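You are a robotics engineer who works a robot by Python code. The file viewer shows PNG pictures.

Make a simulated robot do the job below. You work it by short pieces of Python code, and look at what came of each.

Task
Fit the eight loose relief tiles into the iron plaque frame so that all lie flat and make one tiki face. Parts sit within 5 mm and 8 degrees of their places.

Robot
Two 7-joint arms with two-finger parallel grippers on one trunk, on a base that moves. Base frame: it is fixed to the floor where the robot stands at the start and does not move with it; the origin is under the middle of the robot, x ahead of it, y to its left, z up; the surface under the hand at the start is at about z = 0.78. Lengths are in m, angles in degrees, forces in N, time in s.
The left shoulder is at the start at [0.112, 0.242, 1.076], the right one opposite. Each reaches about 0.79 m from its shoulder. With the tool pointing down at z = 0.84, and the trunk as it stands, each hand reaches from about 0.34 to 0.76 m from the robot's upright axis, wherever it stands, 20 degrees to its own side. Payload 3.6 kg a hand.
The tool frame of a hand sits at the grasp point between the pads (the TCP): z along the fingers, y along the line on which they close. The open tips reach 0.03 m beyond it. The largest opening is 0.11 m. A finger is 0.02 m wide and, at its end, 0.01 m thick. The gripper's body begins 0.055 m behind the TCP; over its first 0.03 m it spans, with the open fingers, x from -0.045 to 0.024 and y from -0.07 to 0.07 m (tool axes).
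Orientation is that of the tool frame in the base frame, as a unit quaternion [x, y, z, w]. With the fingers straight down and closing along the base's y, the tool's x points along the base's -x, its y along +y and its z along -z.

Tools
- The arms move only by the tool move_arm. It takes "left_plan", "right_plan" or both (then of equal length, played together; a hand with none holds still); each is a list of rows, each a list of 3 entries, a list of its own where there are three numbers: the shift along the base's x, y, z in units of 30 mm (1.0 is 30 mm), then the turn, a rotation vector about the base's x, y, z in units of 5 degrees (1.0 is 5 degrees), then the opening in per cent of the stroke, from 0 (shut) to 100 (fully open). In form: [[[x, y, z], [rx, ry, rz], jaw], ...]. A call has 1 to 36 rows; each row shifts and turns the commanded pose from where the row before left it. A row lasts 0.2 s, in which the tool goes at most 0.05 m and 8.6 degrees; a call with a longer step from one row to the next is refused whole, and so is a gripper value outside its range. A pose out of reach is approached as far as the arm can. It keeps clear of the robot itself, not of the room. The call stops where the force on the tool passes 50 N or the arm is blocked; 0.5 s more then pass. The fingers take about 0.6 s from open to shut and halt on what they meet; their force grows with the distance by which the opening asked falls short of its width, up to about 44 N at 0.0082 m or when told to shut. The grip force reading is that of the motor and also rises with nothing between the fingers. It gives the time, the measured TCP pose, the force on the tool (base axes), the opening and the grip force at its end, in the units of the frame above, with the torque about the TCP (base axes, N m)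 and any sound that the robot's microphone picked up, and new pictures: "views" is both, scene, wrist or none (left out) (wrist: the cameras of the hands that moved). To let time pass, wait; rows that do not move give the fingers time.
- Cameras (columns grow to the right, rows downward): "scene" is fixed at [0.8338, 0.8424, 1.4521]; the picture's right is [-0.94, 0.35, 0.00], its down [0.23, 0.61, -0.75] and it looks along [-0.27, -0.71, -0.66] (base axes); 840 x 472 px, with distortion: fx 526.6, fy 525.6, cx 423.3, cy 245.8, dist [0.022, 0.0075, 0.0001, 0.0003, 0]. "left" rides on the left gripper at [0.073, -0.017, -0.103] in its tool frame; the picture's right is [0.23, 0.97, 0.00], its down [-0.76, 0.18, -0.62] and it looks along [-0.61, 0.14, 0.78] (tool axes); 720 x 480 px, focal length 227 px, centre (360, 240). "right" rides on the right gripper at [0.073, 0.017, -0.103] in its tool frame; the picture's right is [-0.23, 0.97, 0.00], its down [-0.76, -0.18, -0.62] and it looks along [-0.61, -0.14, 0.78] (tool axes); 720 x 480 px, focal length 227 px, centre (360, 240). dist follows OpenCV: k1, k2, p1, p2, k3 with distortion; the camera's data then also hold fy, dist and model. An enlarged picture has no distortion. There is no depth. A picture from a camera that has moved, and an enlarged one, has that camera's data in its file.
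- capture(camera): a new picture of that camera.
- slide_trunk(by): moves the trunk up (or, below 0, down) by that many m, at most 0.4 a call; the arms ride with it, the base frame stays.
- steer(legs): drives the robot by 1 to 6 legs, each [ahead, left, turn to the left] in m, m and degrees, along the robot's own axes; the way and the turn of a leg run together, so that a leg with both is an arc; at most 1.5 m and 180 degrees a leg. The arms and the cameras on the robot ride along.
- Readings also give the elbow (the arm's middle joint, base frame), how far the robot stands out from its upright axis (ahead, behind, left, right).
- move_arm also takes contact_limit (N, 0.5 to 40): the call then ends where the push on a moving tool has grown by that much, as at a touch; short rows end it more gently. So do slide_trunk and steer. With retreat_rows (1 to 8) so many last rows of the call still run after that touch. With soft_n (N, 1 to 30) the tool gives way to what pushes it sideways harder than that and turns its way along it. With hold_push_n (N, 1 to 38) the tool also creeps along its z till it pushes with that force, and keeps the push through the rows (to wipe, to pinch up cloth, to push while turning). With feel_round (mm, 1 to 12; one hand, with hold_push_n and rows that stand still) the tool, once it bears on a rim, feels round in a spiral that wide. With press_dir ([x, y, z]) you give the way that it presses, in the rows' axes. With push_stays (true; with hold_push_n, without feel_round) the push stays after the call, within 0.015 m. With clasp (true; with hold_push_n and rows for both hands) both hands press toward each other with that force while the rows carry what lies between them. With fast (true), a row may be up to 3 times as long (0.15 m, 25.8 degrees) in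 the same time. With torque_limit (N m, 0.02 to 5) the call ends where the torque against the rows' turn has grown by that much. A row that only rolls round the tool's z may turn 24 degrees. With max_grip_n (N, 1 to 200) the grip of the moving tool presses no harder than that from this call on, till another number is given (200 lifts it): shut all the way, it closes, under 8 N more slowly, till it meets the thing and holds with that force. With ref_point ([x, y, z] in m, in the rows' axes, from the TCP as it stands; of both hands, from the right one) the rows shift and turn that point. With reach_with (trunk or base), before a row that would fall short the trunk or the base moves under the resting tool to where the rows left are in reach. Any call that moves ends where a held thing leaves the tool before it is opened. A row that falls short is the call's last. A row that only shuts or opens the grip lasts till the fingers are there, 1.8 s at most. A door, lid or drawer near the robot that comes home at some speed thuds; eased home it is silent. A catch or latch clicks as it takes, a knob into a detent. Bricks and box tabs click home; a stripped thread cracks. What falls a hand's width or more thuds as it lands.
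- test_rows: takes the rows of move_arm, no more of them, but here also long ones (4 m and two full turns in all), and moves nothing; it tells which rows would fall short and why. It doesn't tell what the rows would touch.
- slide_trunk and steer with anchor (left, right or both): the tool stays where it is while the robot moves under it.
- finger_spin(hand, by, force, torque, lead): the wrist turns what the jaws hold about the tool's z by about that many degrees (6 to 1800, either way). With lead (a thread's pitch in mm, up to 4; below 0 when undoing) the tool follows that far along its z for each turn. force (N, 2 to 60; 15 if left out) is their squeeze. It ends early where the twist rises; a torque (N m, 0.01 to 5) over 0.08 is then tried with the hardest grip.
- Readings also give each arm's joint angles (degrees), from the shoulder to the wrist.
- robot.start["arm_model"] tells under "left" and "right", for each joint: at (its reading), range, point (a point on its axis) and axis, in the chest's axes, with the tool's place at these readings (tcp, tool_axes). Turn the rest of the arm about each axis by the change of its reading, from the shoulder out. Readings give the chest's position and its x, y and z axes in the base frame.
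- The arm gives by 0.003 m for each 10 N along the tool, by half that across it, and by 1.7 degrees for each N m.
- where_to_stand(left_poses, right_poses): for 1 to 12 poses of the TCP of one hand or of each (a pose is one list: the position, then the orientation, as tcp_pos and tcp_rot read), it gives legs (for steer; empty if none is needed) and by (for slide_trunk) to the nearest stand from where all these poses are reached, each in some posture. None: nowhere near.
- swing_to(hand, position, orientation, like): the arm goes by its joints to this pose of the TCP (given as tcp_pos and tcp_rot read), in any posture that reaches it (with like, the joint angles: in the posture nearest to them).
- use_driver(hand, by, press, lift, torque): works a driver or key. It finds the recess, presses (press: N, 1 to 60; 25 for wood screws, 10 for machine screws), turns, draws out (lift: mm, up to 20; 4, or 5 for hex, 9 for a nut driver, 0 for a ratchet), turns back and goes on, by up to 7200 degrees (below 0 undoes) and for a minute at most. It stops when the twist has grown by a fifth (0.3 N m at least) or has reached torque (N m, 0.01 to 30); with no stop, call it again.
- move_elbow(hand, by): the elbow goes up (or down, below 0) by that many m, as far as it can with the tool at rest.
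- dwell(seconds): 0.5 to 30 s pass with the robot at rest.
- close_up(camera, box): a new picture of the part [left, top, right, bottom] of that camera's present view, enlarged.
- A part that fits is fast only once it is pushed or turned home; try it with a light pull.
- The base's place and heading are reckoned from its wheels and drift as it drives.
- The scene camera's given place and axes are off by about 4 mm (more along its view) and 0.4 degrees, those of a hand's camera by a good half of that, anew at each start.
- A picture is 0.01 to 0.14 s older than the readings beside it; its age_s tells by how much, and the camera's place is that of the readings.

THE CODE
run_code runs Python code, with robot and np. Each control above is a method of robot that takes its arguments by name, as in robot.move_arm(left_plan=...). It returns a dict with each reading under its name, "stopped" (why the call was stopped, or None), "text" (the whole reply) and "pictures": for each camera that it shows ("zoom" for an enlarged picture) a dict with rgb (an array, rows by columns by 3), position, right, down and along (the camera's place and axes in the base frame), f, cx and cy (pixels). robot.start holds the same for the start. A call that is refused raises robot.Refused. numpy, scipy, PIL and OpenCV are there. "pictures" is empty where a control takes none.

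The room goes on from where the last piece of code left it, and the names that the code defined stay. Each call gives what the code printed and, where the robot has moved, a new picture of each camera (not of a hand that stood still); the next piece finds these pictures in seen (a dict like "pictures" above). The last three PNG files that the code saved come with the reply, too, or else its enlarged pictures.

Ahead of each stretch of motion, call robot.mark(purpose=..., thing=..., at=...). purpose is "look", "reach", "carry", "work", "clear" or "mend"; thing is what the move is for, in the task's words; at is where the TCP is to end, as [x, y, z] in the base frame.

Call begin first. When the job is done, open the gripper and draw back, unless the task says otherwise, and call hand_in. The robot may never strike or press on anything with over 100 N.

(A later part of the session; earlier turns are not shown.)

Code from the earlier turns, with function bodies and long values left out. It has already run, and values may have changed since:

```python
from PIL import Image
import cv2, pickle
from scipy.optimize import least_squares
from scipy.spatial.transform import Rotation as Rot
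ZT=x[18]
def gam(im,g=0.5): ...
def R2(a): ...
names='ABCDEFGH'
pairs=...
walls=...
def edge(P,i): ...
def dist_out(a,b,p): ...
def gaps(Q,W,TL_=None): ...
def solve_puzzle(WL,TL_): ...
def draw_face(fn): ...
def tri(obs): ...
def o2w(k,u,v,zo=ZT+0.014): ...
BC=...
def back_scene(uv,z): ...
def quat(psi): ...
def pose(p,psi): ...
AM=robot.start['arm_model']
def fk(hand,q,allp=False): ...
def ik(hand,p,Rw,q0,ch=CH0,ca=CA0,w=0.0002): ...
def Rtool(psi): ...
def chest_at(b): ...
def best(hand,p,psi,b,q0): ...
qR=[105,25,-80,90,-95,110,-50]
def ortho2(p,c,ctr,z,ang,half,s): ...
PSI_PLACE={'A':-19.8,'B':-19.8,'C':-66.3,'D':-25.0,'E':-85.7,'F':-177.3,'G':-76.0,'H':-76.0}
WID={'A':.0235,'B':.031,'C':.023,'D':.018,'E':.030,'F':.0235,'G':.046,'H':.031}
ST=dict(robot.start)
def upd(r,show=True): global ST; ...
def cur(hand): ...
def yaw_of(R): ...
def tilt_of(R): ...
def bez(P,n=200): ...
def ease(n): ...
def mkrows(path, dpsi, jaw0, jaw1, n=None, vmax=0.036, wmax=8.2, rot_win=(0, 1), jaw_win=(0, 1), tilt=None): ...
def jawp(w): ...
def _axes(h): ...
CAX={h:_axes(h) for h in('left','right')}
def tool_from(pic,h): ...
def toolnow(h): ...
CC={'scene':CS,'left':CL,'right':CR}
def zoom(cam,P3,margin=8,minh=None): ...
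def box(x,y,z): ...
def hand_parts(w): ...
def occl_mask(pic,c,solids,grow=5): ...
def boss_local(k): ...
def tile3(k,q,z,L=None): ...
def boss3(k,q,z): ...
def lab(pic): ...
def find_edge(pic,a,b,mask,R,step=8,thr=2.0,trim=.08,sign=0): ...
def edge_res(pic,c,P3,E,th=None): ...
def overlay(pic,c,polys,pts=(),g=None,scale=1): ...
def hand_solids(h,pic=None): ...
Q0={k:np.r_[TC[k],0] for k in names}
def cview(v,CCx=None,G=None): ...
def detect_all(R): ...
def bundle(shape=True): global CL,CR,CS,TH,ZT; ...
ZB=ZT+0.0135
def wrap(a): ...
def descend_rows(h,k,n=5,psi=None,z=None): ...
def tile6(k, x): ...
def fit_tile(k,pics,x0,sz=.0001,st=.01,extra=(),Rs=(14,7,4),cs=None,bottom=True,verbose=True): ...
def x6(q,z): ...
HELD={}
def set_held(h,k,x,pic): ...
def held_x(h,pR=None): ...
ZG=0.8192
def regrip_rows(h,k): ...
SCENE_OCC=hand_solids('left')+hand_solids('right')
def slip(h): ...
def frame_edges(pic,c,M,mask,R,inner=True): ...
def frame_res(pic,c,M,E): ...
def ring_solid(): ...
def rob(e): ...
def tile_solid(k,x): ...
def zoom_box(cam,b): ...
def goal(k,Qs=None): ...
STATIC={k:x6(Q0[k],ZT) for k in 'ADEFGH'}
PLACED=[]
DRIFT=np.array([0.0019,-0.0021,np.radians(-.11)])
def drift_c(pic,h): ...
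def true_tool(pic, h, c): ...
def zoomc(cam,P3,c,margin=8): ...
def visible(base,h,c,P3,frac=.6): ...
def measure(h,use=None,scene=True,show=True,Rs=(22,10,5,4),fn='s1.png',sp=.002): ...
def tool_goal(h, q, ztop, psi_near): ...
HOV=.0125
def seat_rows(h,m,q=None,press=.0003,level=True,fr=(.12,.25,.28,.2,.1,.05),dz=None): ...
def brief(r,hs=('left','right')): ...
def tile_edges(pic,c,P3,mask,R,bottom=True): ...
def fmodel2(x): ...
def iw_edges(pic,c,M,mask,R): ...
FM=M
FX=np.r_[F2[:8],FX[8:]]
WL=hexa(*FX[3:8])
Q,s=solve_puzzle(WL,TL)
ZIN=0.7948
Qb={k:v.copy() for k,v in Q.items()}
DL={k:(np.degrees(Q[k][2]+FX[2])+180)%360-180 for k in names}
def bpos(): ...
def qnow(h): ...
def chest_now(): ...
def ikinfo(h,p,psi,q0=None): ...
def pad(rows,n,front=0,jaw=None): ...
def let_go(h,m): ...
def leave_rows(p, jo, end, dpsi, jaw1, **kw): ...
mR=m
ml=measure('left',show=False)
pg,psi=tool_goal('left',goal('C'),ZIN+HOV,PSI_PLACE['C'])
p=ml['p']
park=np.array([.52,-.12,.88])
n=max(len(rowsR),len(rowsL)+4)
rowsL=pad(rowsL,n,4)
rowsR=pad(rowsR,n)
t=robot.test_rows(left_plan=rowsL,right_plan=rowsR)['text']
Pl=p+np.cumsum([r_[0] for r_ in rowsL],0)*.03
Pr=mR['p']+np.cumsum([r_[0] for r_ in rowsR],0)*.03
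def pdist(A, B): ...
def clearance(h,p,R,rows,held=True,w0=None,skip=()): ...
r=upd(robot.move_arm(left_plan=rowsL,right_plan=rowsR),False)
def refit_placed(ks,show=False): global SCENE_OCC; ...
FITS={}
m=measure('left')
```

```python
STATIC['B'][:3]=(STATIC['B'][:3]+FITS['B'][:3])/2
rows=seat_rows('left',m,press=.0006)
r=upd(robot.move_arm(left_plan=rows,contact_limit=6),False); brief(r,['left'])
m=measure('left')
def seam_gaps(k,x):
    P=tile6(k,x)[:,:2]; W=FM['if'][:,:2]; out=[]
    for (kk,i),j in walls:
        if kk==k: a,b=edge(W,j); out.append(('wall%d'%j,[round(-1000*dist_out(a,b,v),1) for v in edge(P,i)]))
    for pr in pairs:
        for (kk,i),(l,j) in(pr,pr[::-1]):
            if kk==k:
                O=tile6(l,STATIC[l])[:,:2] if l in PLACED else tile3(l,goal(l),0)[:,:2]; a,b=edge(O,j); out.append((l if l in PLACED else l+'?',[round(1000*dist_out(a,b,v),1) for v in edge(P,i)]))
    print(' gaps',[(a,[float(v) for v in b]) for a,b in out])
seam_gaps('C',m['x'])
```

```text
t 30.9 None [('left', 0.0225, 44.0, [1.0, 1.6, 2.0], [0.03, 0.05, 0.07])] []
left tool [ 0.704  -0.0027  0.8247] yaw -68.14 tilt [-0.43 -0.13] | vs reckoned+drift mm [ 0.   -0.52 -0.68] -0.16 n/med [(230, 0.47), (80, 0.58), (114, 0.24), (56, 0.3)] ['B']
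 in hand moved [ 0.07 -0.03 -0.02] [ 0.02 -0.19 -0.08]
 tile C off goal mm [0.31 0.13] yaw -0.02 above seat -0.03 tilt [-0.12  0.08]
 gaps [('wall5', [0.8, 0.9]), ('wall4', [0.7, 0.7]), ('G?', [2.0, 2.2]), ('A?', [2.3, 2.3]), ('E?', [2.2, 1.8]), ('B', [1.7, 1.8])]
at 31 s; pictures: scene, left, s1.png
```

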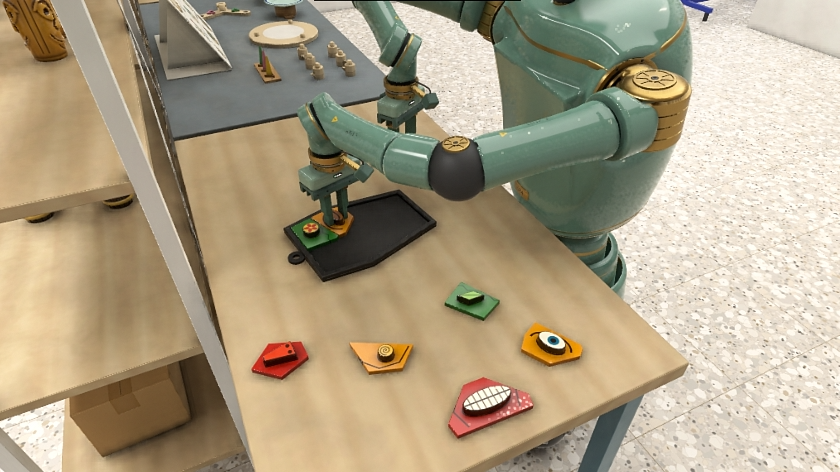

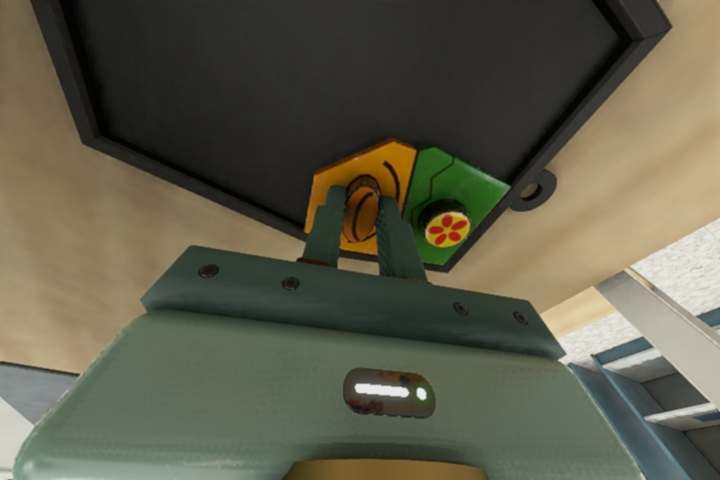

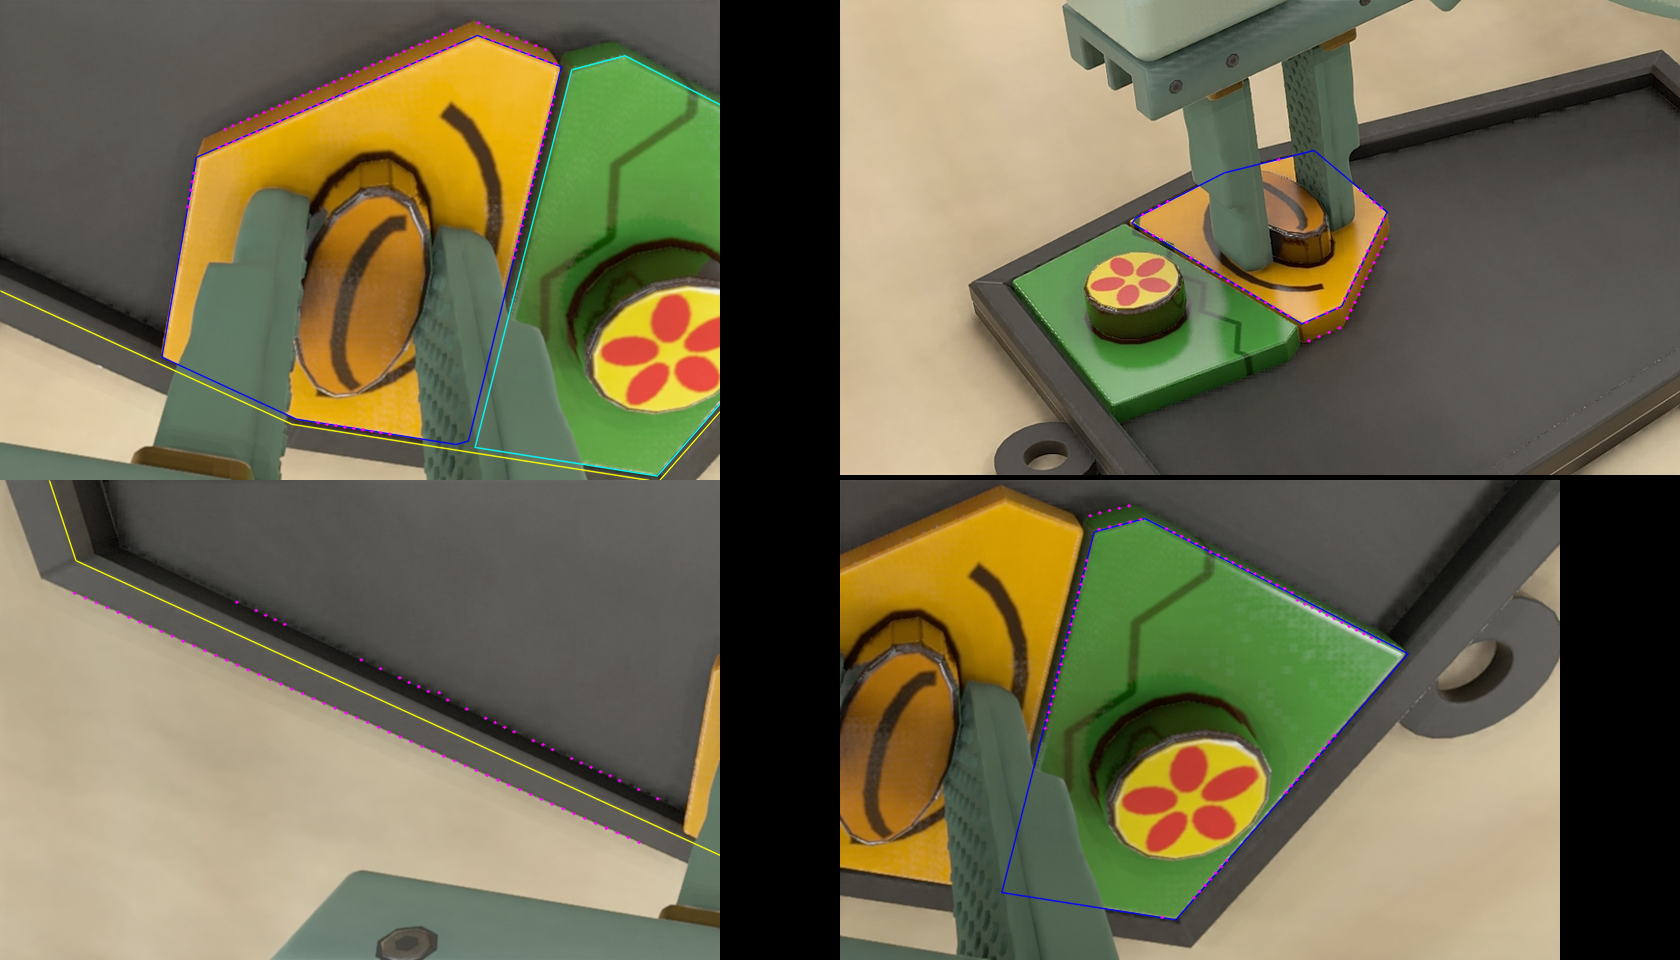

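```python
PSI_PICK={k:PSI_PLACE[k]-DL[k] for k in names}; PSI_PICK['D']-=180
print({k:round(float(v),1) for k,v in PSI_PICK.items()})
ZG=0.8194; ZH=0.862
for q0 in([99,60,-89,128,117,-106,-80],[70,60,-60,128,110,-115,-80]):
    print('D',ikinfo('left',np.r_[BC['D'],ZG],PSI_PICK['D'],q0),'E',ikinfo('left',np.r_[BC['E'],ZG],PSI_PICK['E'],np.array(q0)-[0,-20,0,0,0,0,80]))
def to_next(h,m,k,jo,**kw):
    end=np.r_[BC[k],ZH]; psi0=CPSI[h]+wrap(yaw_of(m['R'])-CPSI[h])
    return leave_rows(m['p'],jo,end,PSI_PICK[k]-psi0,jawp(WID[k]+.022),**kw)
CPSI={'left':-68,'right':-53}
rows=to_next('left',m,'D',jawp(.040),vmax=.04)
let_go('left',m)
print(len(rows),robot.test_rows(left_plan=rows)['text'],clearance('left',m['p'],m['R'],rows,False))
print(robot.test_rows(left_plan=rows+[[((np.r_[BC['E']-BC['D'],0])/.03).tolist(),[0,0,(PSI_PICK['E']-PSI_PICK['D'])/5],40],[[0,0,(ZG-ZH)/.03],[0,0,0],40]])['text'])
```

```text
{'A': -71.1, 'B': -67.5, 'C': -77.8, 'D': -178.1, 'E': -239.6, 'F': -45.1, 'G': -82.3, 'H': -177.8}
D (array([  93.,   67.,  -91.,  131.,  110., -102.,  -82.]), np.float64(0.0), np.float64(0.0), np.float64(13.0)) E (array([ 117.,  100., -116.,  137.,  108.,  -98., -172.]), np.float64(0.0), np.float64(0.0), np.float64(0.0))
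D (array([  69.,   64.,  -63.,  131.,  114., -117.,  -77.]), np.float64(0.0), np.float64(0.0), np.float64(13.0)) E (array([ 117.,  100., -116.,  137.,  108.,  -98., -172.]), np.float64(0.0), np.float64(0.0), np.float64(0.0))
18 every row is in reach (0.0077, ('Cboss', 'row', 0, 'part', 1))
every row is in reach
at 31 s; pictures: scene
```

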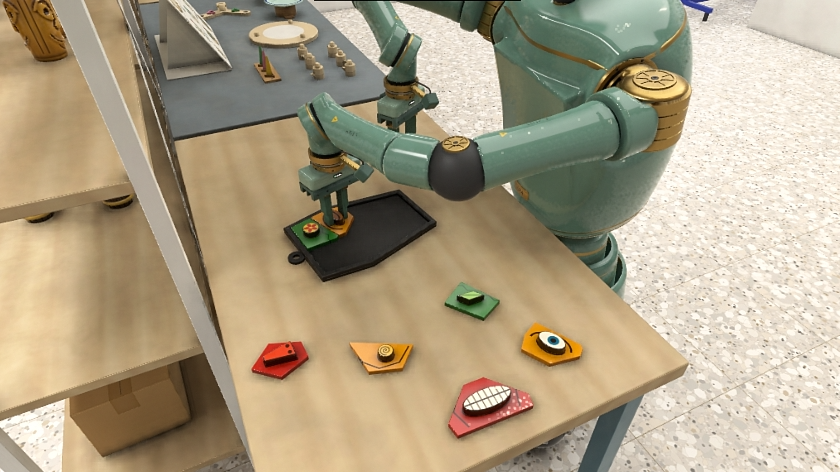

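```python
robot.mark(purpose='reach',thing='green crown tile with the leaf',at=np.r_[BC['D'],ZG].tolist())
r=upd(robot.move_arm(left_plan=rows),False); brief(r,['left']); print(r['left_joint angles']); CPSI['left']=PSI_PICK['D']
refit_placed('BC')
m=measure('left',show=False)
def boss_view(h,m,k,half=.028):
    z=zoomc(h,boss3(k,STATIC[k][:3],ZT),m['c'],14); s=300/half
    im=ortho2(z,m['c'],BC[k],ZB,np.radians(yaw_of(m['R'])),half,s).copy(); n=im.shape[0]
    cv2.drawMarker(im,(n//2,n//2),(0,0,255),0,30)
    for sg in(1,-1):
        u=int(n/2+sg*WID[k]/2*s); cv2.line(im,(u,int(n/2-.01*s)),(u,int(n/2+.01*s)),(255,0,0),1)
    return im
Image.fromarray(gam(boss_view('left',m,'D'),.7)).save('s1.png')
```

```text
t 35.1 None [('left', 0.0398, 0.0, [0.2, 1.1, 0.2], [0.0, 0.02, 0.03])] []
[77.8, 66.0, -63.6, 132.7, 124.7, -121.3, -72.5]
B scene fit: off goal [ 0.22 -0.17] 0.04 was [0.27 0.03] 0.06
C scene fit: off goal [-0.7  -0.08] 0.17 was [0.31 0.13] -0.02
left tool [0.5394 0.2906 0.8604] yaw -177.90 tilt [-0.34  0.02] | vs reckoned+drift mm [-2.1   0.23 -1.43] -0.02 n/med [(115, 0.16), (239, 0.41)] ['A', 'D']
at 35 s; pictures: scene, left, s1.png
```

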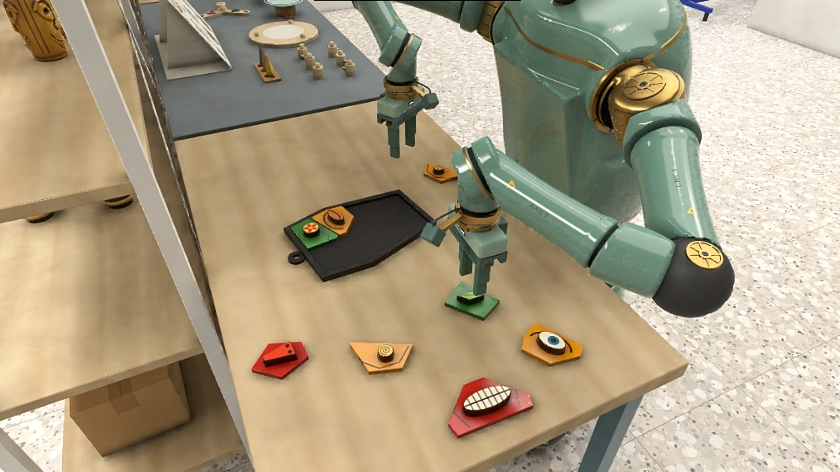

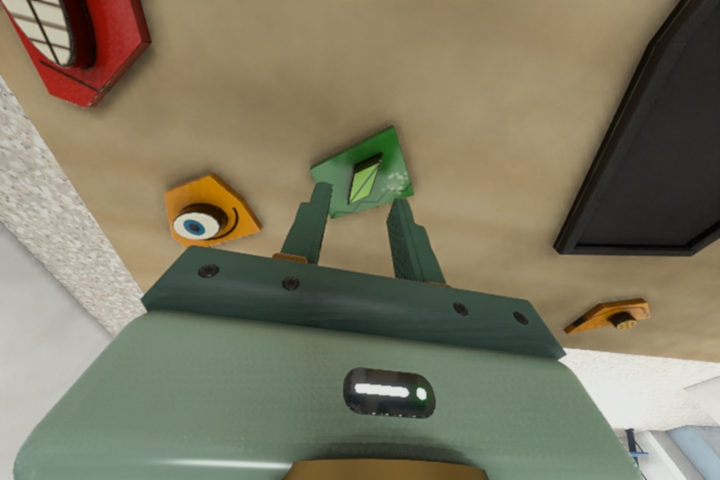

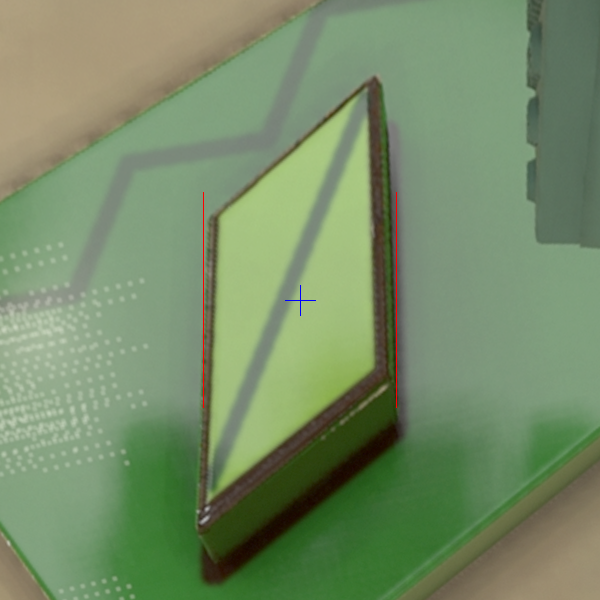

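```python
ZG=0.8190
def grip_rows(h,m,k,n=4,dpsi=0):
    p=m['p']; tgt=np.r_[BC[k],ZG]; j=jawp(ST[h+'_grip_width']); j=round(j,1)
    rows=mkrows(bez([p,np.r_[tgt[:2],p[2]-.012],tgt]),wrap(PSI_PICK[k]+dpsi-yaw_of(m['R'])),JAW[h],JAW[h],n=n,rot_win=(0,.6),tilt=tilt_of(m['R']))
    return rows+[[[0,0,0],[0,0,0],0]]
def take(h,k,show=True):
    # measure the gripped tile while it still lies on the table
    x0=STATIC.pop(k); mm=measure(h,show=False)
    z=zoomc(h,tile6(k,x0),mm['c'],14); x=x0.copy()
    hs=hand_solids(h,z)
    for R in(22,10,5,4):
        mk=occl_mask(z,CC[h],hs,6)|occl_mask(z,mm['c'],[boss3(k,x[:3],x[3])],6); E=tile_edges(z,mm['c'],tile6(k,x),mk,R)
        s=least_squares(lambda v:np.r_[rob(edge_res(z,mm['c'],tile6(k,np.r_[v,0,0]),E)),(v-x0[:4])/[.005,.005,.1,.0005]],x[:4],x_scale=.001); x=np.r_[s.x,0,0]
    Rw=Rot.from_euler('z',x[2]); HELD[h]=dict(k=k,p=mm['R'].inv().apply(x[[0,1,3]]-mm['p']),R=mm['R'].inv()*Rw)
    print(' taken',k,'shift',((x-x0)[[0,1,3]]*1000).round(2),'%.2f'%np.degrees(x[2]-x0[2]),'in tool',HELD[h]['p'],'n',sum(len(e[2]) for e in E),np.median(np.abs(edge_res(z,mm['c'],tile6(k,x),E))).round(2))
    mm['x']=x; mm['im']=overlay(z,mm['c'],[(tile6(k,x),(0,0,255))],np.concatenate([e[2] for e in E]),g=.8)
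    if show: Image.fromarray(mm['im']).save('s1.png')
    return mm
JAW={'left':rows[-1][2],'right':rowsR[-1][2]}
BC['D']=BC['D']+R2(np.radians(yaw_of(m['R'])))@[0,.0006]
r=upd(robot.move_arm(left_plan=grip_rows('left',m,'D',n=5)),False); brief(r,['left'])
m=take('left','D')
```

```text
t 36.9 None [('left', 0.0169, 44.2, [-0.1, 0.0, -0.5], [0.01, 0.02, 0.0])] []
left tool [0.5404 0.289  0.8187] yaw -178.16 tilt [0.3  0.06] | vs reckoned+drift mm [-2.89 -0.28 -2.18] 0.20 n/med [(99, 0.2), (111, 0.34)] ['A']
 taken D shift [-0.38 -0.04  0.29] 0.21 in tool [-0.0031 -0.0003  0.0303] n 122 0.53
at 37 s; pictures: scene, left, s1.png
```

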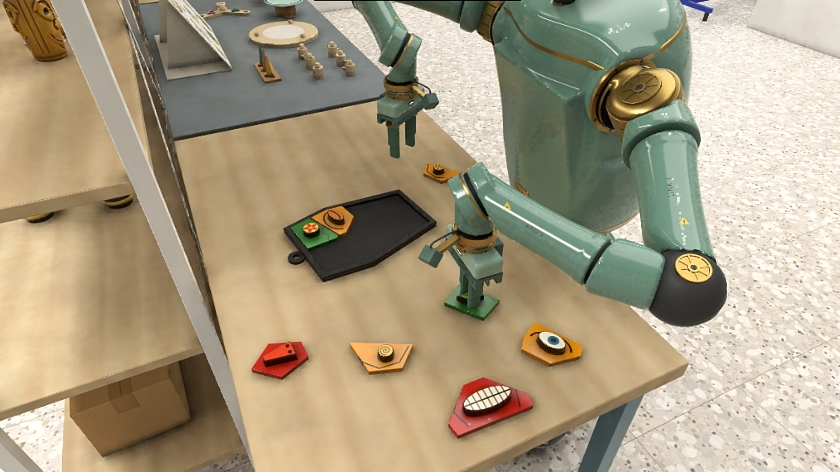

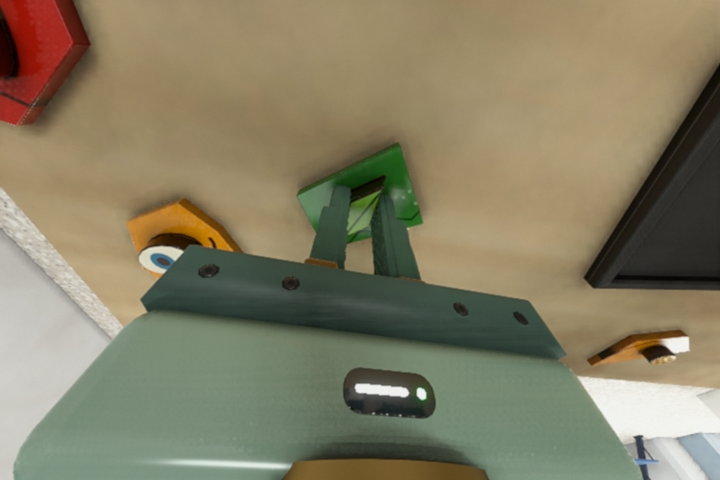

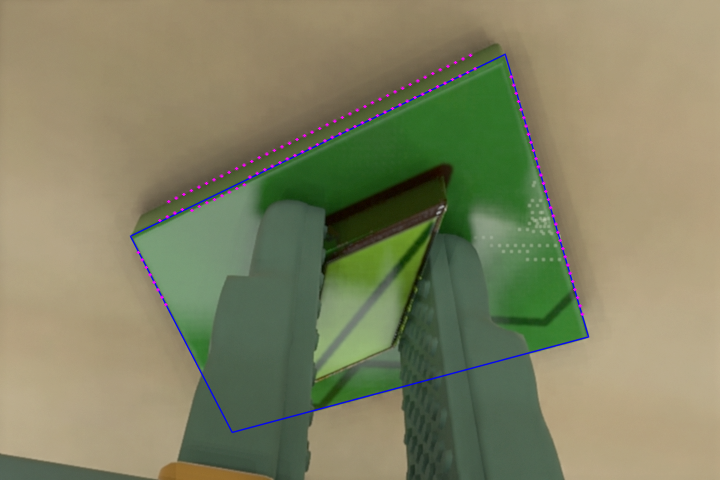

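```python
def carry_rows(h,m,top=.872,vmax=.034,hov=HOV,rot0=.02):
    k=HELD[h]['k']; p=m['p']; psi0=PSI_PICK[k]+wrap(yaw_of(m['R'])-PSI_PICK[k])
    pg,psi=tool_goal(h,goal(k),ZIN+hov,PSI_PICK[k]+DL[k])
    pre=[[[0,0,d/30],[0,0,0],0] for d in(1.5,4.5)]; p0=p+[0,0,.006]; p1=p+[0,0,.018]; p2=pg+[0,0,.008]
    path=np.r_[np.linspace(p0,p1,10),bez([p1,np.r_[p1[:2],top],np.r_[(p1[:2]+pg[:2])/2,top-.005],np.r_[pg[:2],top+.005],p2]),np.linspace(p2,pg,10)]
    L=np.linalg.norm(np.diff(path,axis=0),axis=1).sum()
    rows=mkrows(path,psi-psi0,0,0,vmax=vmax,rot_win=(rot0/L,1-.012/L))
    t=tilt_of(m['R']); rows[2][1][0]-=t[0]/5; rows[2][1][1]-=t[1]/5
    return pre+rows,pg,psi
rows,pg,psi=carry_rows('left',m); t=robot.test_rows(left_plan=rows)['text']
cl_=clearance('left',m['p'],m['R'],rows); print(len(rows),t,cl_,pg,psi)
if t.startswith('every') and cl_[0]>.003:
    robot.mark(purpose='carry',thing='green crown tile with the leaf',at=(pg-[0,0,HOV]).tolist())
    r=upd(robot.move_arm(left_plan=rows),False); brief(r,['left']); print(r['left_joint angles']); CPSI['left']=psi
    STATIC['C'][:3]=FITS['C'][:3]; STATIC['B'][:3]=FITS['B'][:3]
    m=measure('left')
```

```text
14 every row is in reach (0.0038, ('B', 'row', 13, 'part', 2)) [0.7416 0.0952 0.8376] -205.2247582533291
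t 40.0 None [('left', 0.0169, 43.9, [-0.3, 0.5, -0.9], [0.02, 0.02, 0.0])] []
[84.0, 11.2, -61.6, 70.4, 109.6, -131.1, -107.1]
left tool [0.7423 0.0937 0.8389] yaw 154.63 tilt [-0.23  0.16] | vs reckoned+drift mm [-2.54  0.35 -0.72] -0.04 n/med [(123, 0.2), (240, 0.29), (131, 0.72), (83, 0.62)] ['B', 'C']
 in hand moved [0.07 0.09 0.35] [-0.44 -0.09  0.44]
 tile D off goal mm [ 0.74 -1.58] yaw -0.59 above seat 14.14 tilt [-0.6   0.67]
at 40 s; pictures: scene, left, s1.png
```

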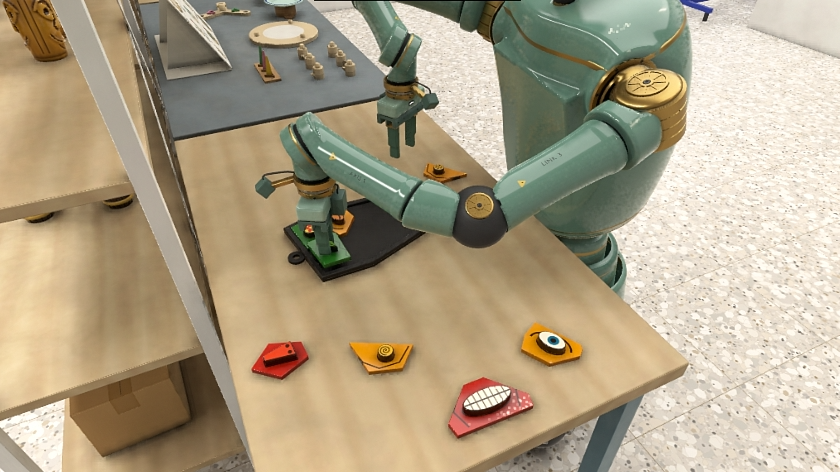

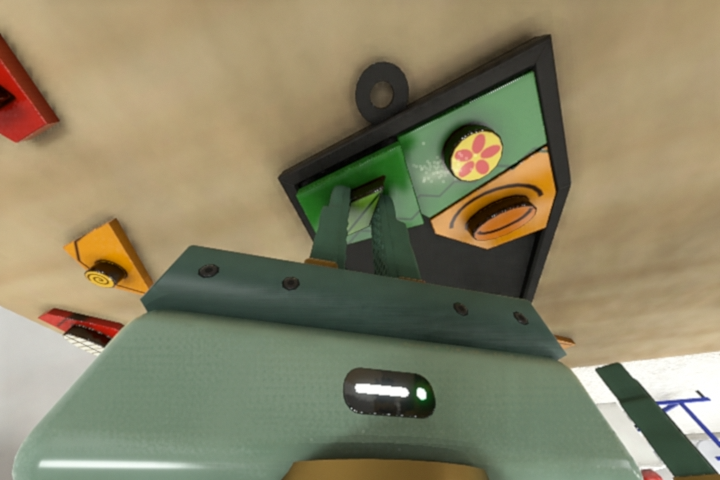

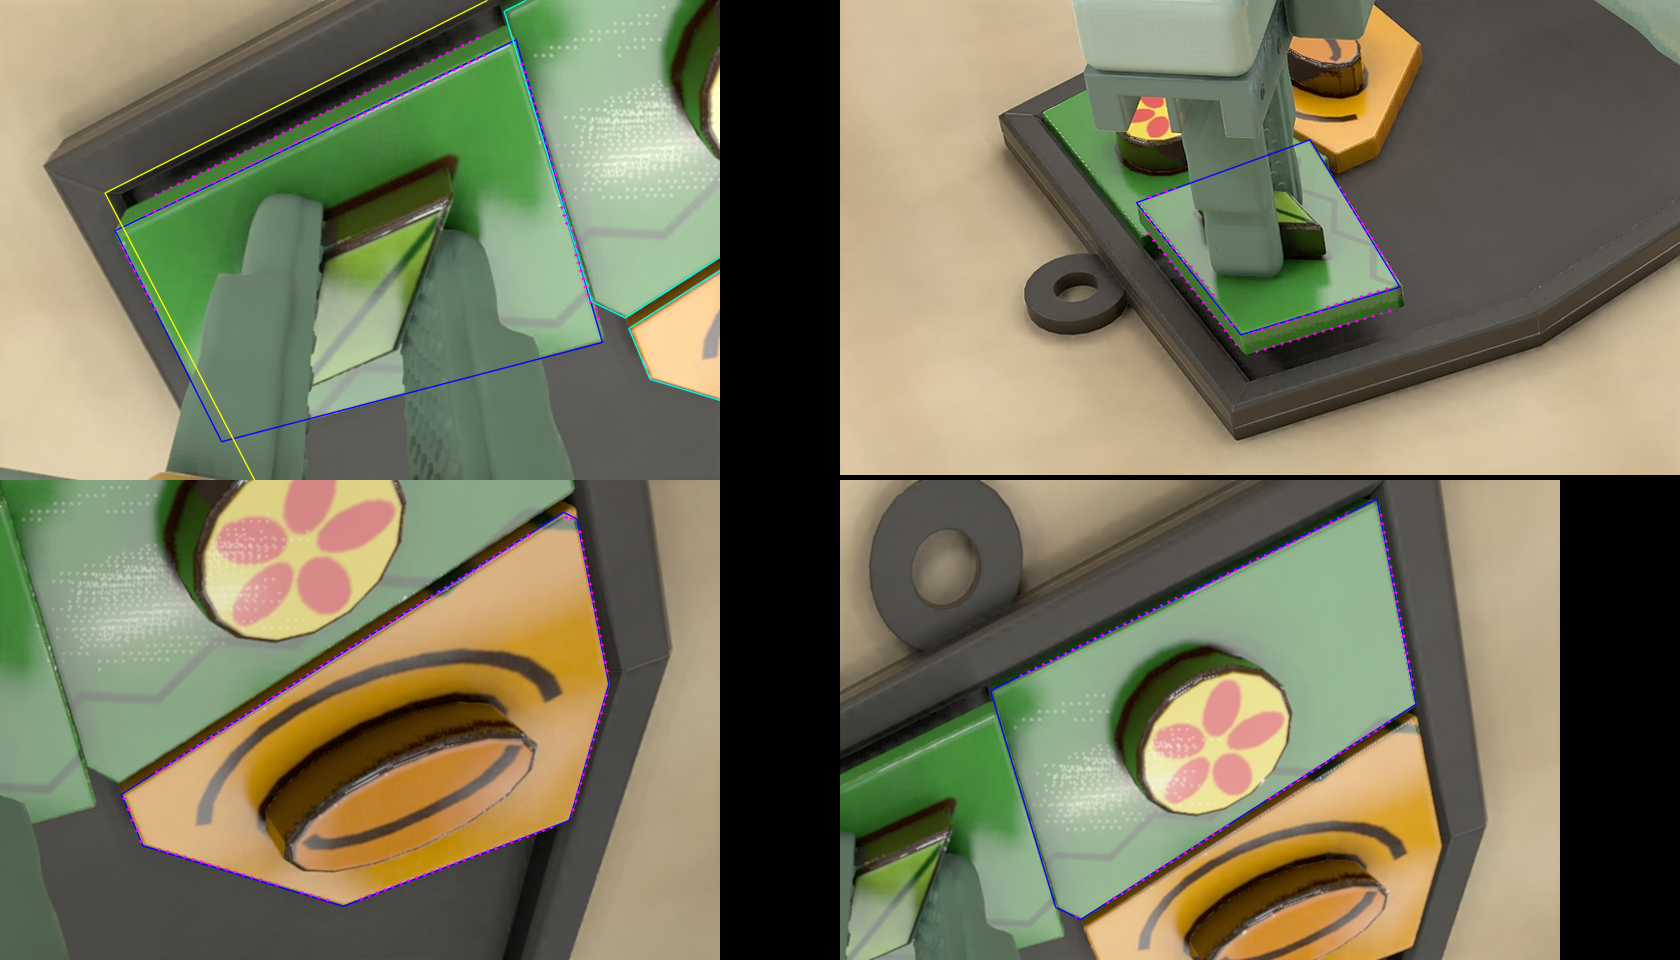

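```python
rows=seat_rows('left',m,press=.0003,fr=(.08,.2,.28,.24,.14,.06))
r=upd(robot.move_arm(left_plan=rows,contact_limit=6),False); brief(r,['left'])
m=measure('left'); seam_gaps('D',m['x'])
```

```text
t 41.5 None [('left', 0.0169, 43.5, [-1.6, -0.7, 1.7], [-0.03, 0.04, 0.0])] []
left tool [0.7412 0.0958 0.8247] yaw 155.08 tilt [ 0.16 -0.45] | vs reckoned+drift mm [-1.41  0.71 -0.65] -0.03 n/med [(126, 0.13), (266, 0.23), (89, 0.83), (49, 0.49)] ['B', 'C']
 in hand moved [ 0.   -0.1   0.06] [ 0.15 -0.32  0.14]
 tile D off goal mm [-0.06  0.6 ] yaw 0.01 above seat -0.01 tilt [-0.54  0.2 ]
 gaps [('wall2', [0.1, 0.3]), ('wall3', [0.9, 0.6]), ('E?', [2.1, 2.1]), ('B', [2.8, 3.0])]
at 41 s; pictures: scene, left, s1.png
```

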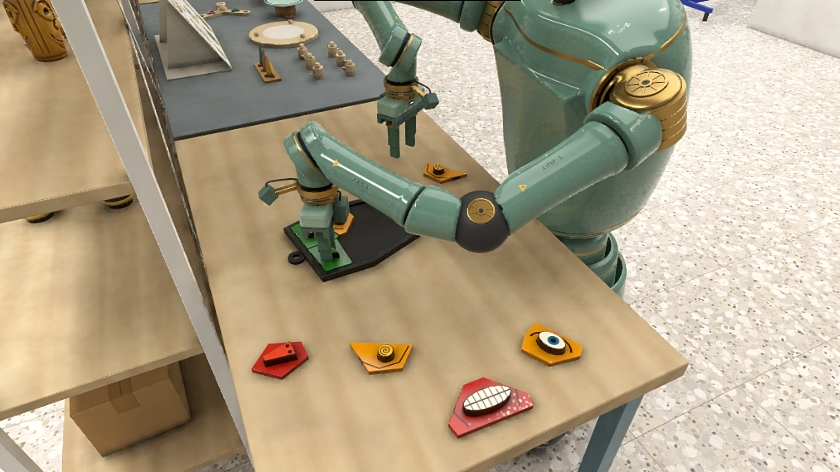

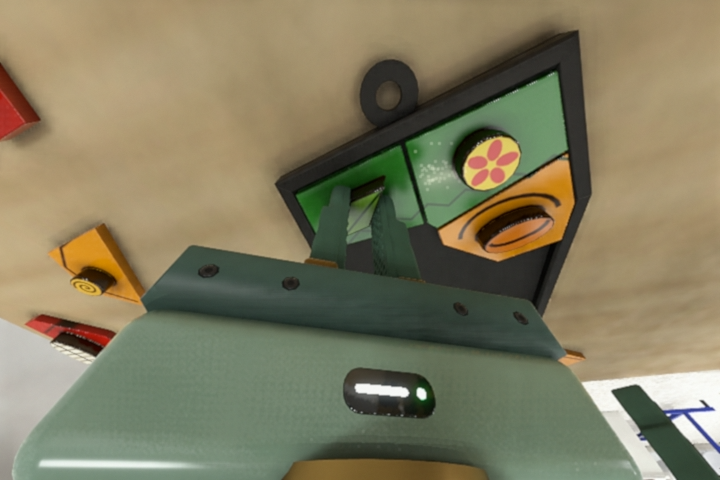

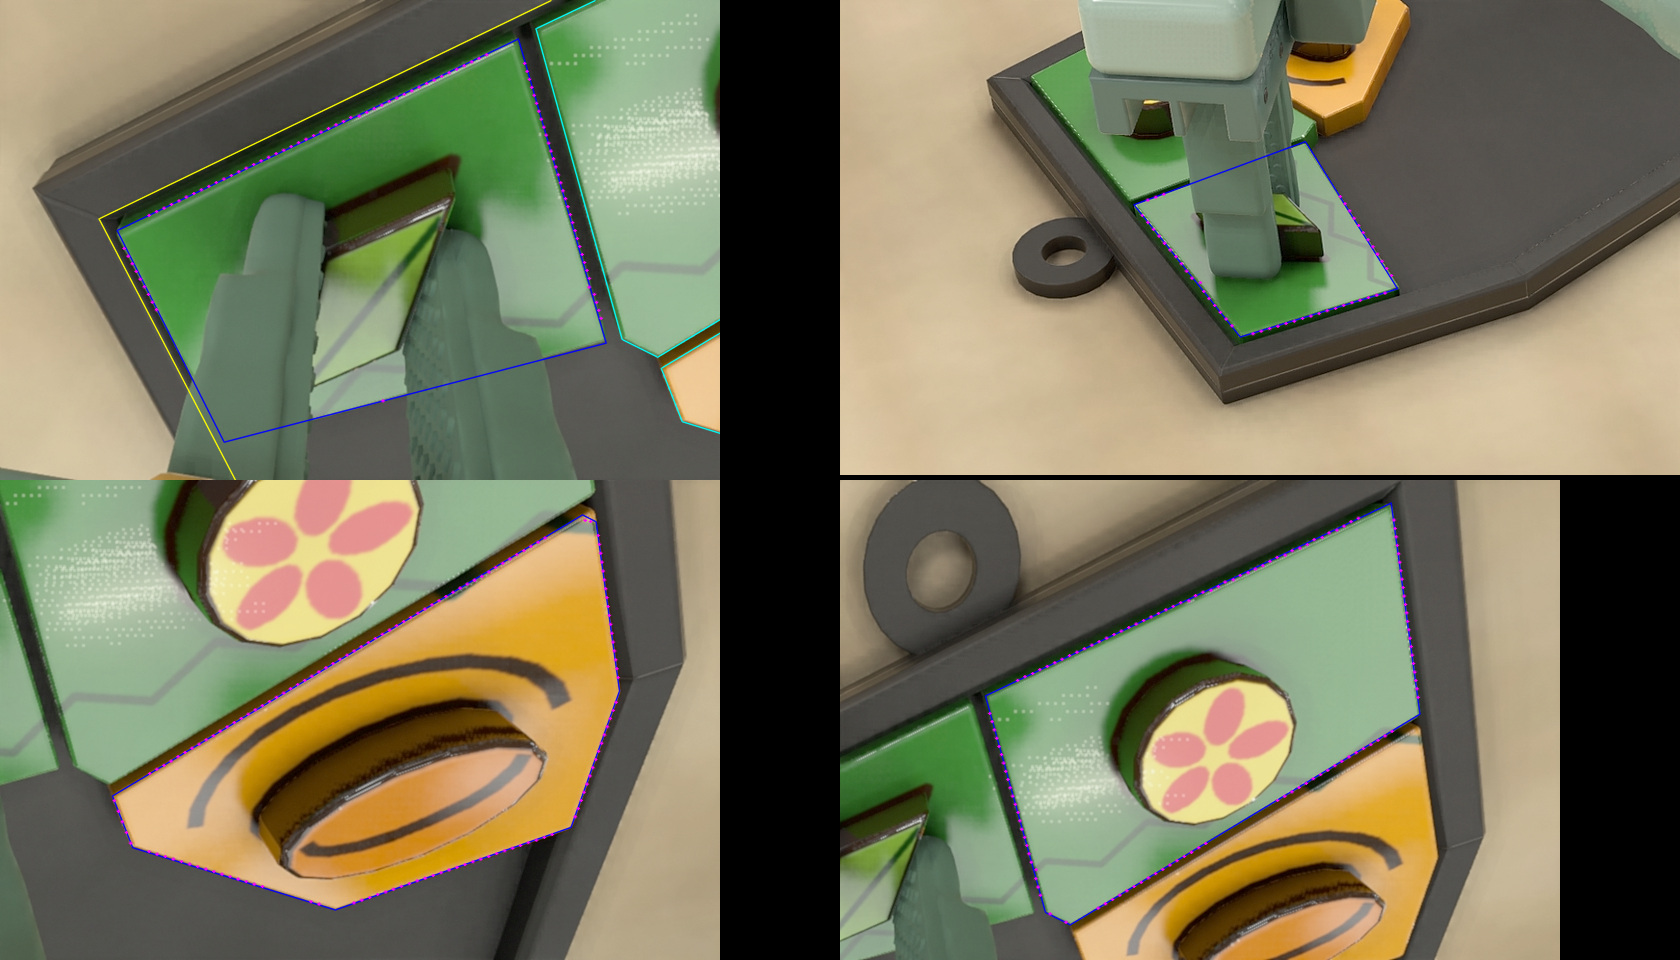

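```python
rows=to_next('left',m,'E',jawp(.032),vmax=.042)
t=robot.test_rows(left_plan=rows+[[[0,0,(ZG-ZH)/.03],[0,0,0],rows[-1][2]]])['text']
mm=m; let_go('left',m); cl_=clearance('left',m['p'],m['R'],rows,False); print(len(rows),t,cl_)
if t.startswith('every') and cl_[0]>.003:
    robot.mark(purpose='reach',thing='open-eye tile',at=np.r_[BC['E'],ZG].tolist())
    r=upd(robot.move_arm(left_plan=rows),False); brief(r,['left']); print(r['left_joint angles'],[l for l in r['text'].split('\n') if 'allow' in l]); CPSI['left']=PSI_PICK['E']; JAW['left']=rows[-1][2]
    refit_placed('BCD')
    for k in 'BCD': STATIC[k][:3]=FITS[k][:3]
    m=measure('left',show=False)
    Image.fromarray(gam(boss_view('left',m,'E'),.7)).save('s1.png')
```

```text
15 every row is in reach (0.004, ('Dboss', 'row', 2, 'part', 0))
t 45.2 None [('left', 0.0517, 0.1, [-0.3, -0.1, 0.3], [-0.04, 0.01, -0.03])] []
[74.0, 102.4, -67.2, 138.5, 116.2, -95.4, -172.6] ["left joints allow a turn about the tool's z of: [0.0, -350.0]"]
B scene fit: off goal [ 0.19 -0.08] 0.08 was [ 0.22 -0.17] 0.04
C scene fit: off goal [-0.68 -0.08] 0.19 was [-0.7  -0.08] 0.17
D scene fit: off goal [-0.64 -0.09] 0.50 was [-0.06  0.6 ] 0.01
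left tool [0.4653 0.4238 0.8612] yaw 120.56 tilt [ 0.64 -1.04] | vs reckoned+drift mm [-1.15  2.4  -1.24] -0.24 n/med [(298, 0.21)] ['E', 'H']
at 45 s; pictures: scene, left, s1.png
```

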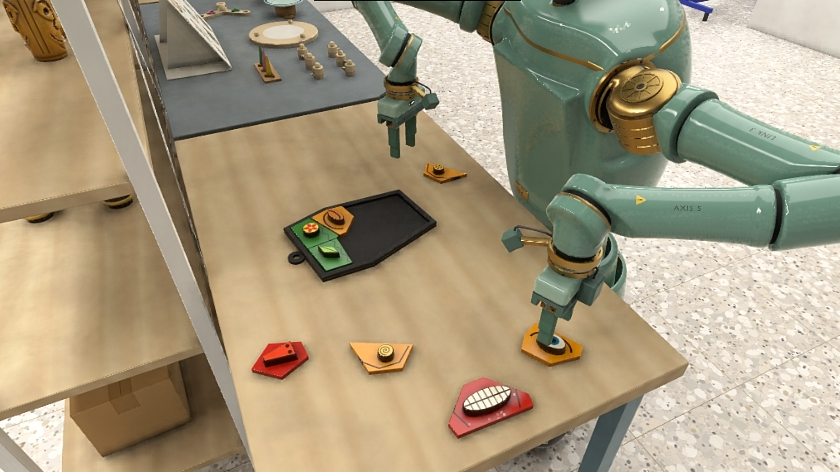

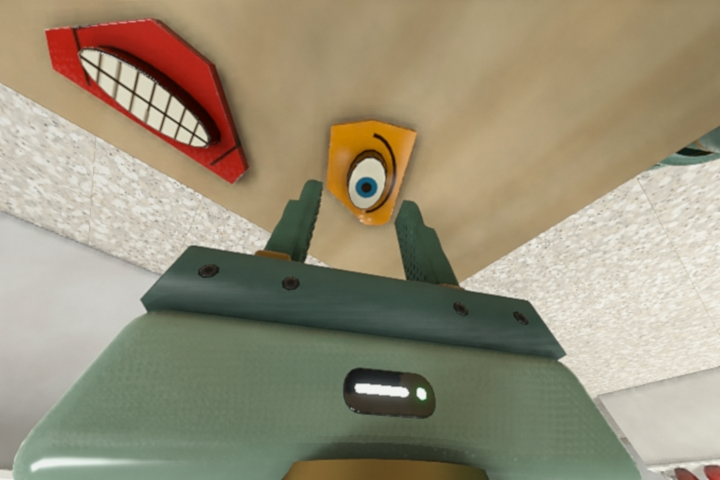

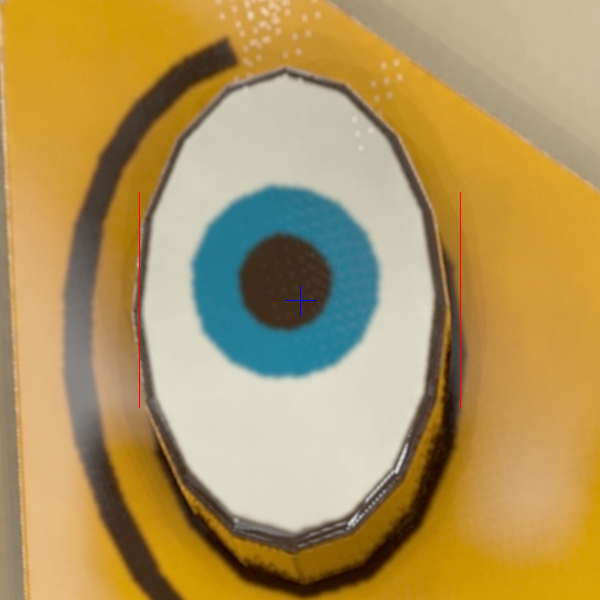

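```python
def replan():
    global Qb
    fixed={k:np.r_[R2(-FX[2])@(STATIC[k][:2]-FX[:2]),STATIC[k][2]-FX[2]] for k in PLACED}; free=[k for k in names if k not in PLACED]
    def mk(x): return {**fixed,**{k:x[3*n:3*n+3] for n,k in enumerate(free)}}
    def f(x):
        g,gw=gaps(mk(x),WL); e=np.r_[(g-.0021).ravel(),(gw-.0008).ravel()]*1000; return np.where(e<0,e*1.5,e*.6)
    s=least_squares(f,np.concatenate([Q[k] for k in free]),x_scale=.001); Qn=mk(s.x)
    for k in free: Qb[k]=Qn[k].copy()
    g,gw=gaps(Qn,WL); print('replan',{k:((Qb[k]-Q[k])*[1000,1000,57.3]).round(1).tolist() for k in free},'min seam %.2f min wall %.2f'%(min(v.min() for v,pr in zip(g,pairs) if pr[0][0] in free or pr[1][0] in free)*1000,min([v.min() for v,pr in zip(gw,walls) if pr[0][0] in free]+[9])*1000))
replan()
BC['E']=BC['E']+R2(np.radians(yaw_of(m['R'])))@[-.0005,.0009]
rows=grip_rows('left',m,'E',n=5,dpsi=2.5); t=robot.test_rows(left_plan=rows)['text']; print(t)
if t.startswith('every'):
    r=upd(robot.move_arm(left_plan=rows),False); brief(r,['left']); print(r['left_joint angles'])
    m=take('left','E')
    rows,pg,psi=carry_rows('left',m); t=robot.test_rows(left_plan=rows)['text']
    cl_=clearance('left',m['p'],m['R'],rows); print(len(rows),t,cl_,pg,psi)
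```

```text
replan {'A': [-0.6, -0.0, 0.1], 'E': [-0.4, 0.0, 0.4], 'F': [-0.6, 0.1, 0.0], 'G': [-0.5, 0.1, 0.1], 'H': [-0.4, 0.0, 0.0]} min seam 1.74 min wall 0.28
every row is in reach
t 47.5 None [('left', 0.0289, 44.2, [0.5, 0.5, 1.3], [0.04, 0.06, 0.01])] []
[74.0, 99.5, -76.6, 136.5, 107.1, -88.8, -172.1]
left tool [0.4641 0.4197 0.8196] yaw 123.04 tilt [-0.28  0.31] | vs reckoned+drift mm [0. 0. 0.] 0.00 n/med [] []
 taken E shift [-0.11 -0.69  0.68] 0.91 in tool [-0.0045  0.0031  0.0309] n 84 0.82
25 every row is in reach (0.0038, ('D', 'row', 24, 'part', 2)) [0.6806 0.088  0.8382] -83.58431339638918
at 48 s; pictures: scene, left, s1.png
```

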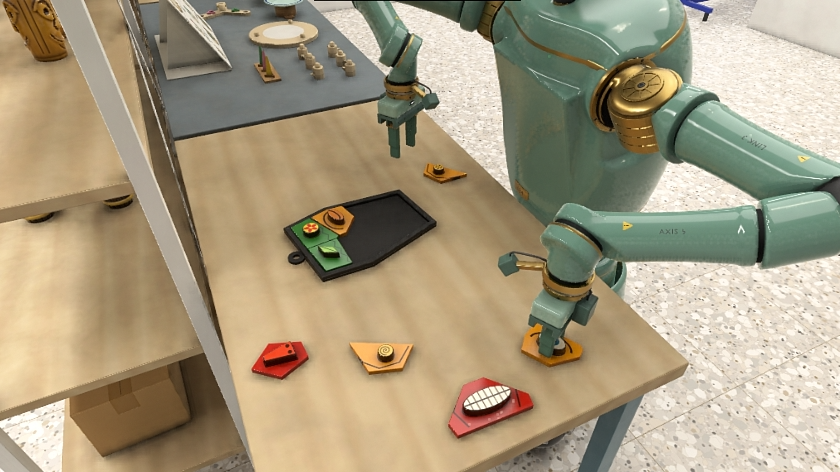

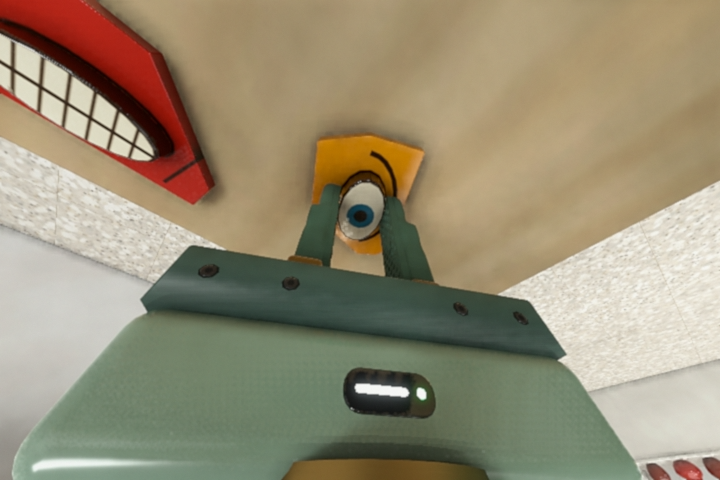

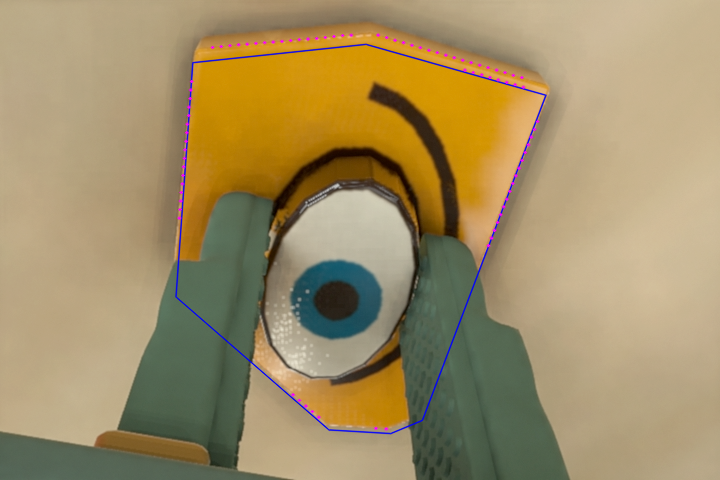

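```python
dat=np.array([[-81,-.98,-.54],[-68,.45,.69],[-68,0,-.52],[-178,-2.1,.23],[-178,-2.89,-.28],[-205,-2.54,.35],[-205,-1.41,.71],[-240,-1.15,2.4]])
A=np.concatenate([np.c_[np.eye(2),R2(np.radians(d[0]))] for d in dat]); sol=np.linalg.lstsq(A,dat[:,1:].ravel(),rcond=None)[0]; print(sol,(A@sol-dat[:,1:].ravel()).round(1))
e_tool=Rot.from_quat(quat(0)).inv().apply([sol[2]/1000,sol[3]/1000,0])
CC['left']=CC['left']+np.r_[CAX['left']@e_tool,0,0,0]; CL=CC['left']; DRIFTL=DRIFT.copy()
DRIFT[:2]+=sol[:2]/1000
def take(h,k,show=True):
    x0=STATIC.pop(k); mm=measure(h,show=False); c=mm['c']
    z=zoomc(h,tile6(k,x0),c,16); hs=hand_solids(h,z); m0=occl_mask(z,CC[h],hs,6); res_=[]
    for dx,dy in[(0,0),(2,0),(-2,0),(0,2),(0,-2),(2,2),(-2,2),(2,-2),(-2,-2)]:
        x=x0+[dx/1000,dy/1000,0,0,0,0]
        for R in(14,8,5,4):
            mk=m0|occl_mask(z,c,[boss3(k,x[:3],x[3])],6); E=tile_edges(z,c,tile6(k,x),mk,R)
            s=least_squares(lambda v:np.r_[rob(edge_res(z,c,tile6(k,np.r_[v,0,0]),E)),(v-x0[:4])/[.005,.005,.1,.001]],x[:4],x_scale=.001); x=np.r_[s.x,0,0]
        res_.append((int((np.abs(edge_res(z,c,tile6(k,x),E))<1.2).sum()),x,E))
    print(' inliers',[a[0] for a in res_]); _,x,E=max(res_,key=lambda a:a[0])
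    Rw=Rot.from_euler('z',x[2]); HELD[h]=dict(k=k,p=mm['R'].inv().apply(x[[0,1,3]]-mm['p']),R=mm['R'].inv()*Rw)
    print(' taken',k,'shift',((x-x0)[[0,1,3]]*1000).round(2),'%.2f'%np.degrees(x[2]-x0[2]),'in tool',HELD[h]['p'],'n',sum(len(e[2]) for e in E),np.median(np.abs(edge_res(z,c,tile6(k,x),E))).round(2))
    mm['x']=x; mm['im']=overlay(z,c,[(tile6(k,x),(0,0,255))],np.concatenate([e[2] for e in E]),g=.8)
    if show: Image.fromarray(mm['im']).save('s1.png')
    return mm
del HELD['left']; STATIC['E']=x6(Q0['E'],ZT)
m=take('left','E')
```

```text
[-0.8566  0.7486  1.2553  0.4234] [ 0.7  0.1 -0.4 -0.9  0.   0.3  0.   0.1  0.8  0.6  0.4  0.5 -0.8  0.2 -0.7 -0.8]
left tool [0.4633 0.4204 0.8196] yaw 123.04 tilt [-0.28  0.31] | vs reckoned+drift mm [0. 0. 0.] 0.00 n/med [] []
 inliers [114, 72, 114, 114, 72, 114, 54, 114, 114]
 taken E shift [-0.66 -0.48  1.06] 0.26 in tool [-0.0039  0.0031  0.0305] n 114 0.4
at 48 s; pictures: s1.png
```

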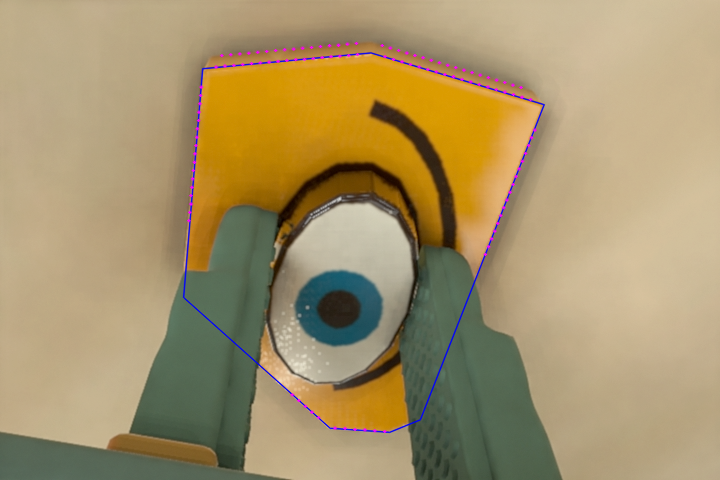

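```python
rows,pg,psi=carry_rows('left',m,hov=.0135); t=robot.test_rows(left_plan=rows)['text']
cl_=clearance('left',m['p'],m['R'],rows); print(len(rows),t,cl_,pg,psi)
if t.startswith('every') and cl_[0]>.003:
    robot.mark(purpose='carry',thing='open-eye tile',at=(pg-[0,0,.0135]).tolist())
    r=upd(robot.move_arm(left_plan=rows),False); brief(r,['left']); print(r['left_joint angles']); CPSI['left']=psi
    m=measure('left')
```

```text
25 every row is in reach (0.0048, ('D', 'row', 24, 'part', 2)) [0.6806 0.0873 0.8388] -82.93483710514028
t 53.0 None [('left', 0.0289, 44.5, [0.4, 0.5, -1.7], [-0.02, 0.03, -0.01])] []
[101.3, 20.7, -92.6, 89.5, 119.0, -104.3, 18.8]
left tool [0.6806 0.0863 0.8367] yaw -83.14 tilt [0.22 0.14] | vs reckoned+drift mm [-0.64 -0.26 -1.01] -0.02 n/med [(161, 0.28), (71, 0.77), (120, 0.17), (66, 0.39)] ['B', 'D']
 in hand moved [-0.12  0.22  0.51] [-0.06 -0.19  0.08]
 tile E off goal mm [-0.14 -0.65] yaw -0.27 above seat 11.93 tilt [-0.08  0.62]
at 53 s; pictures: scene, left, s1.png
```

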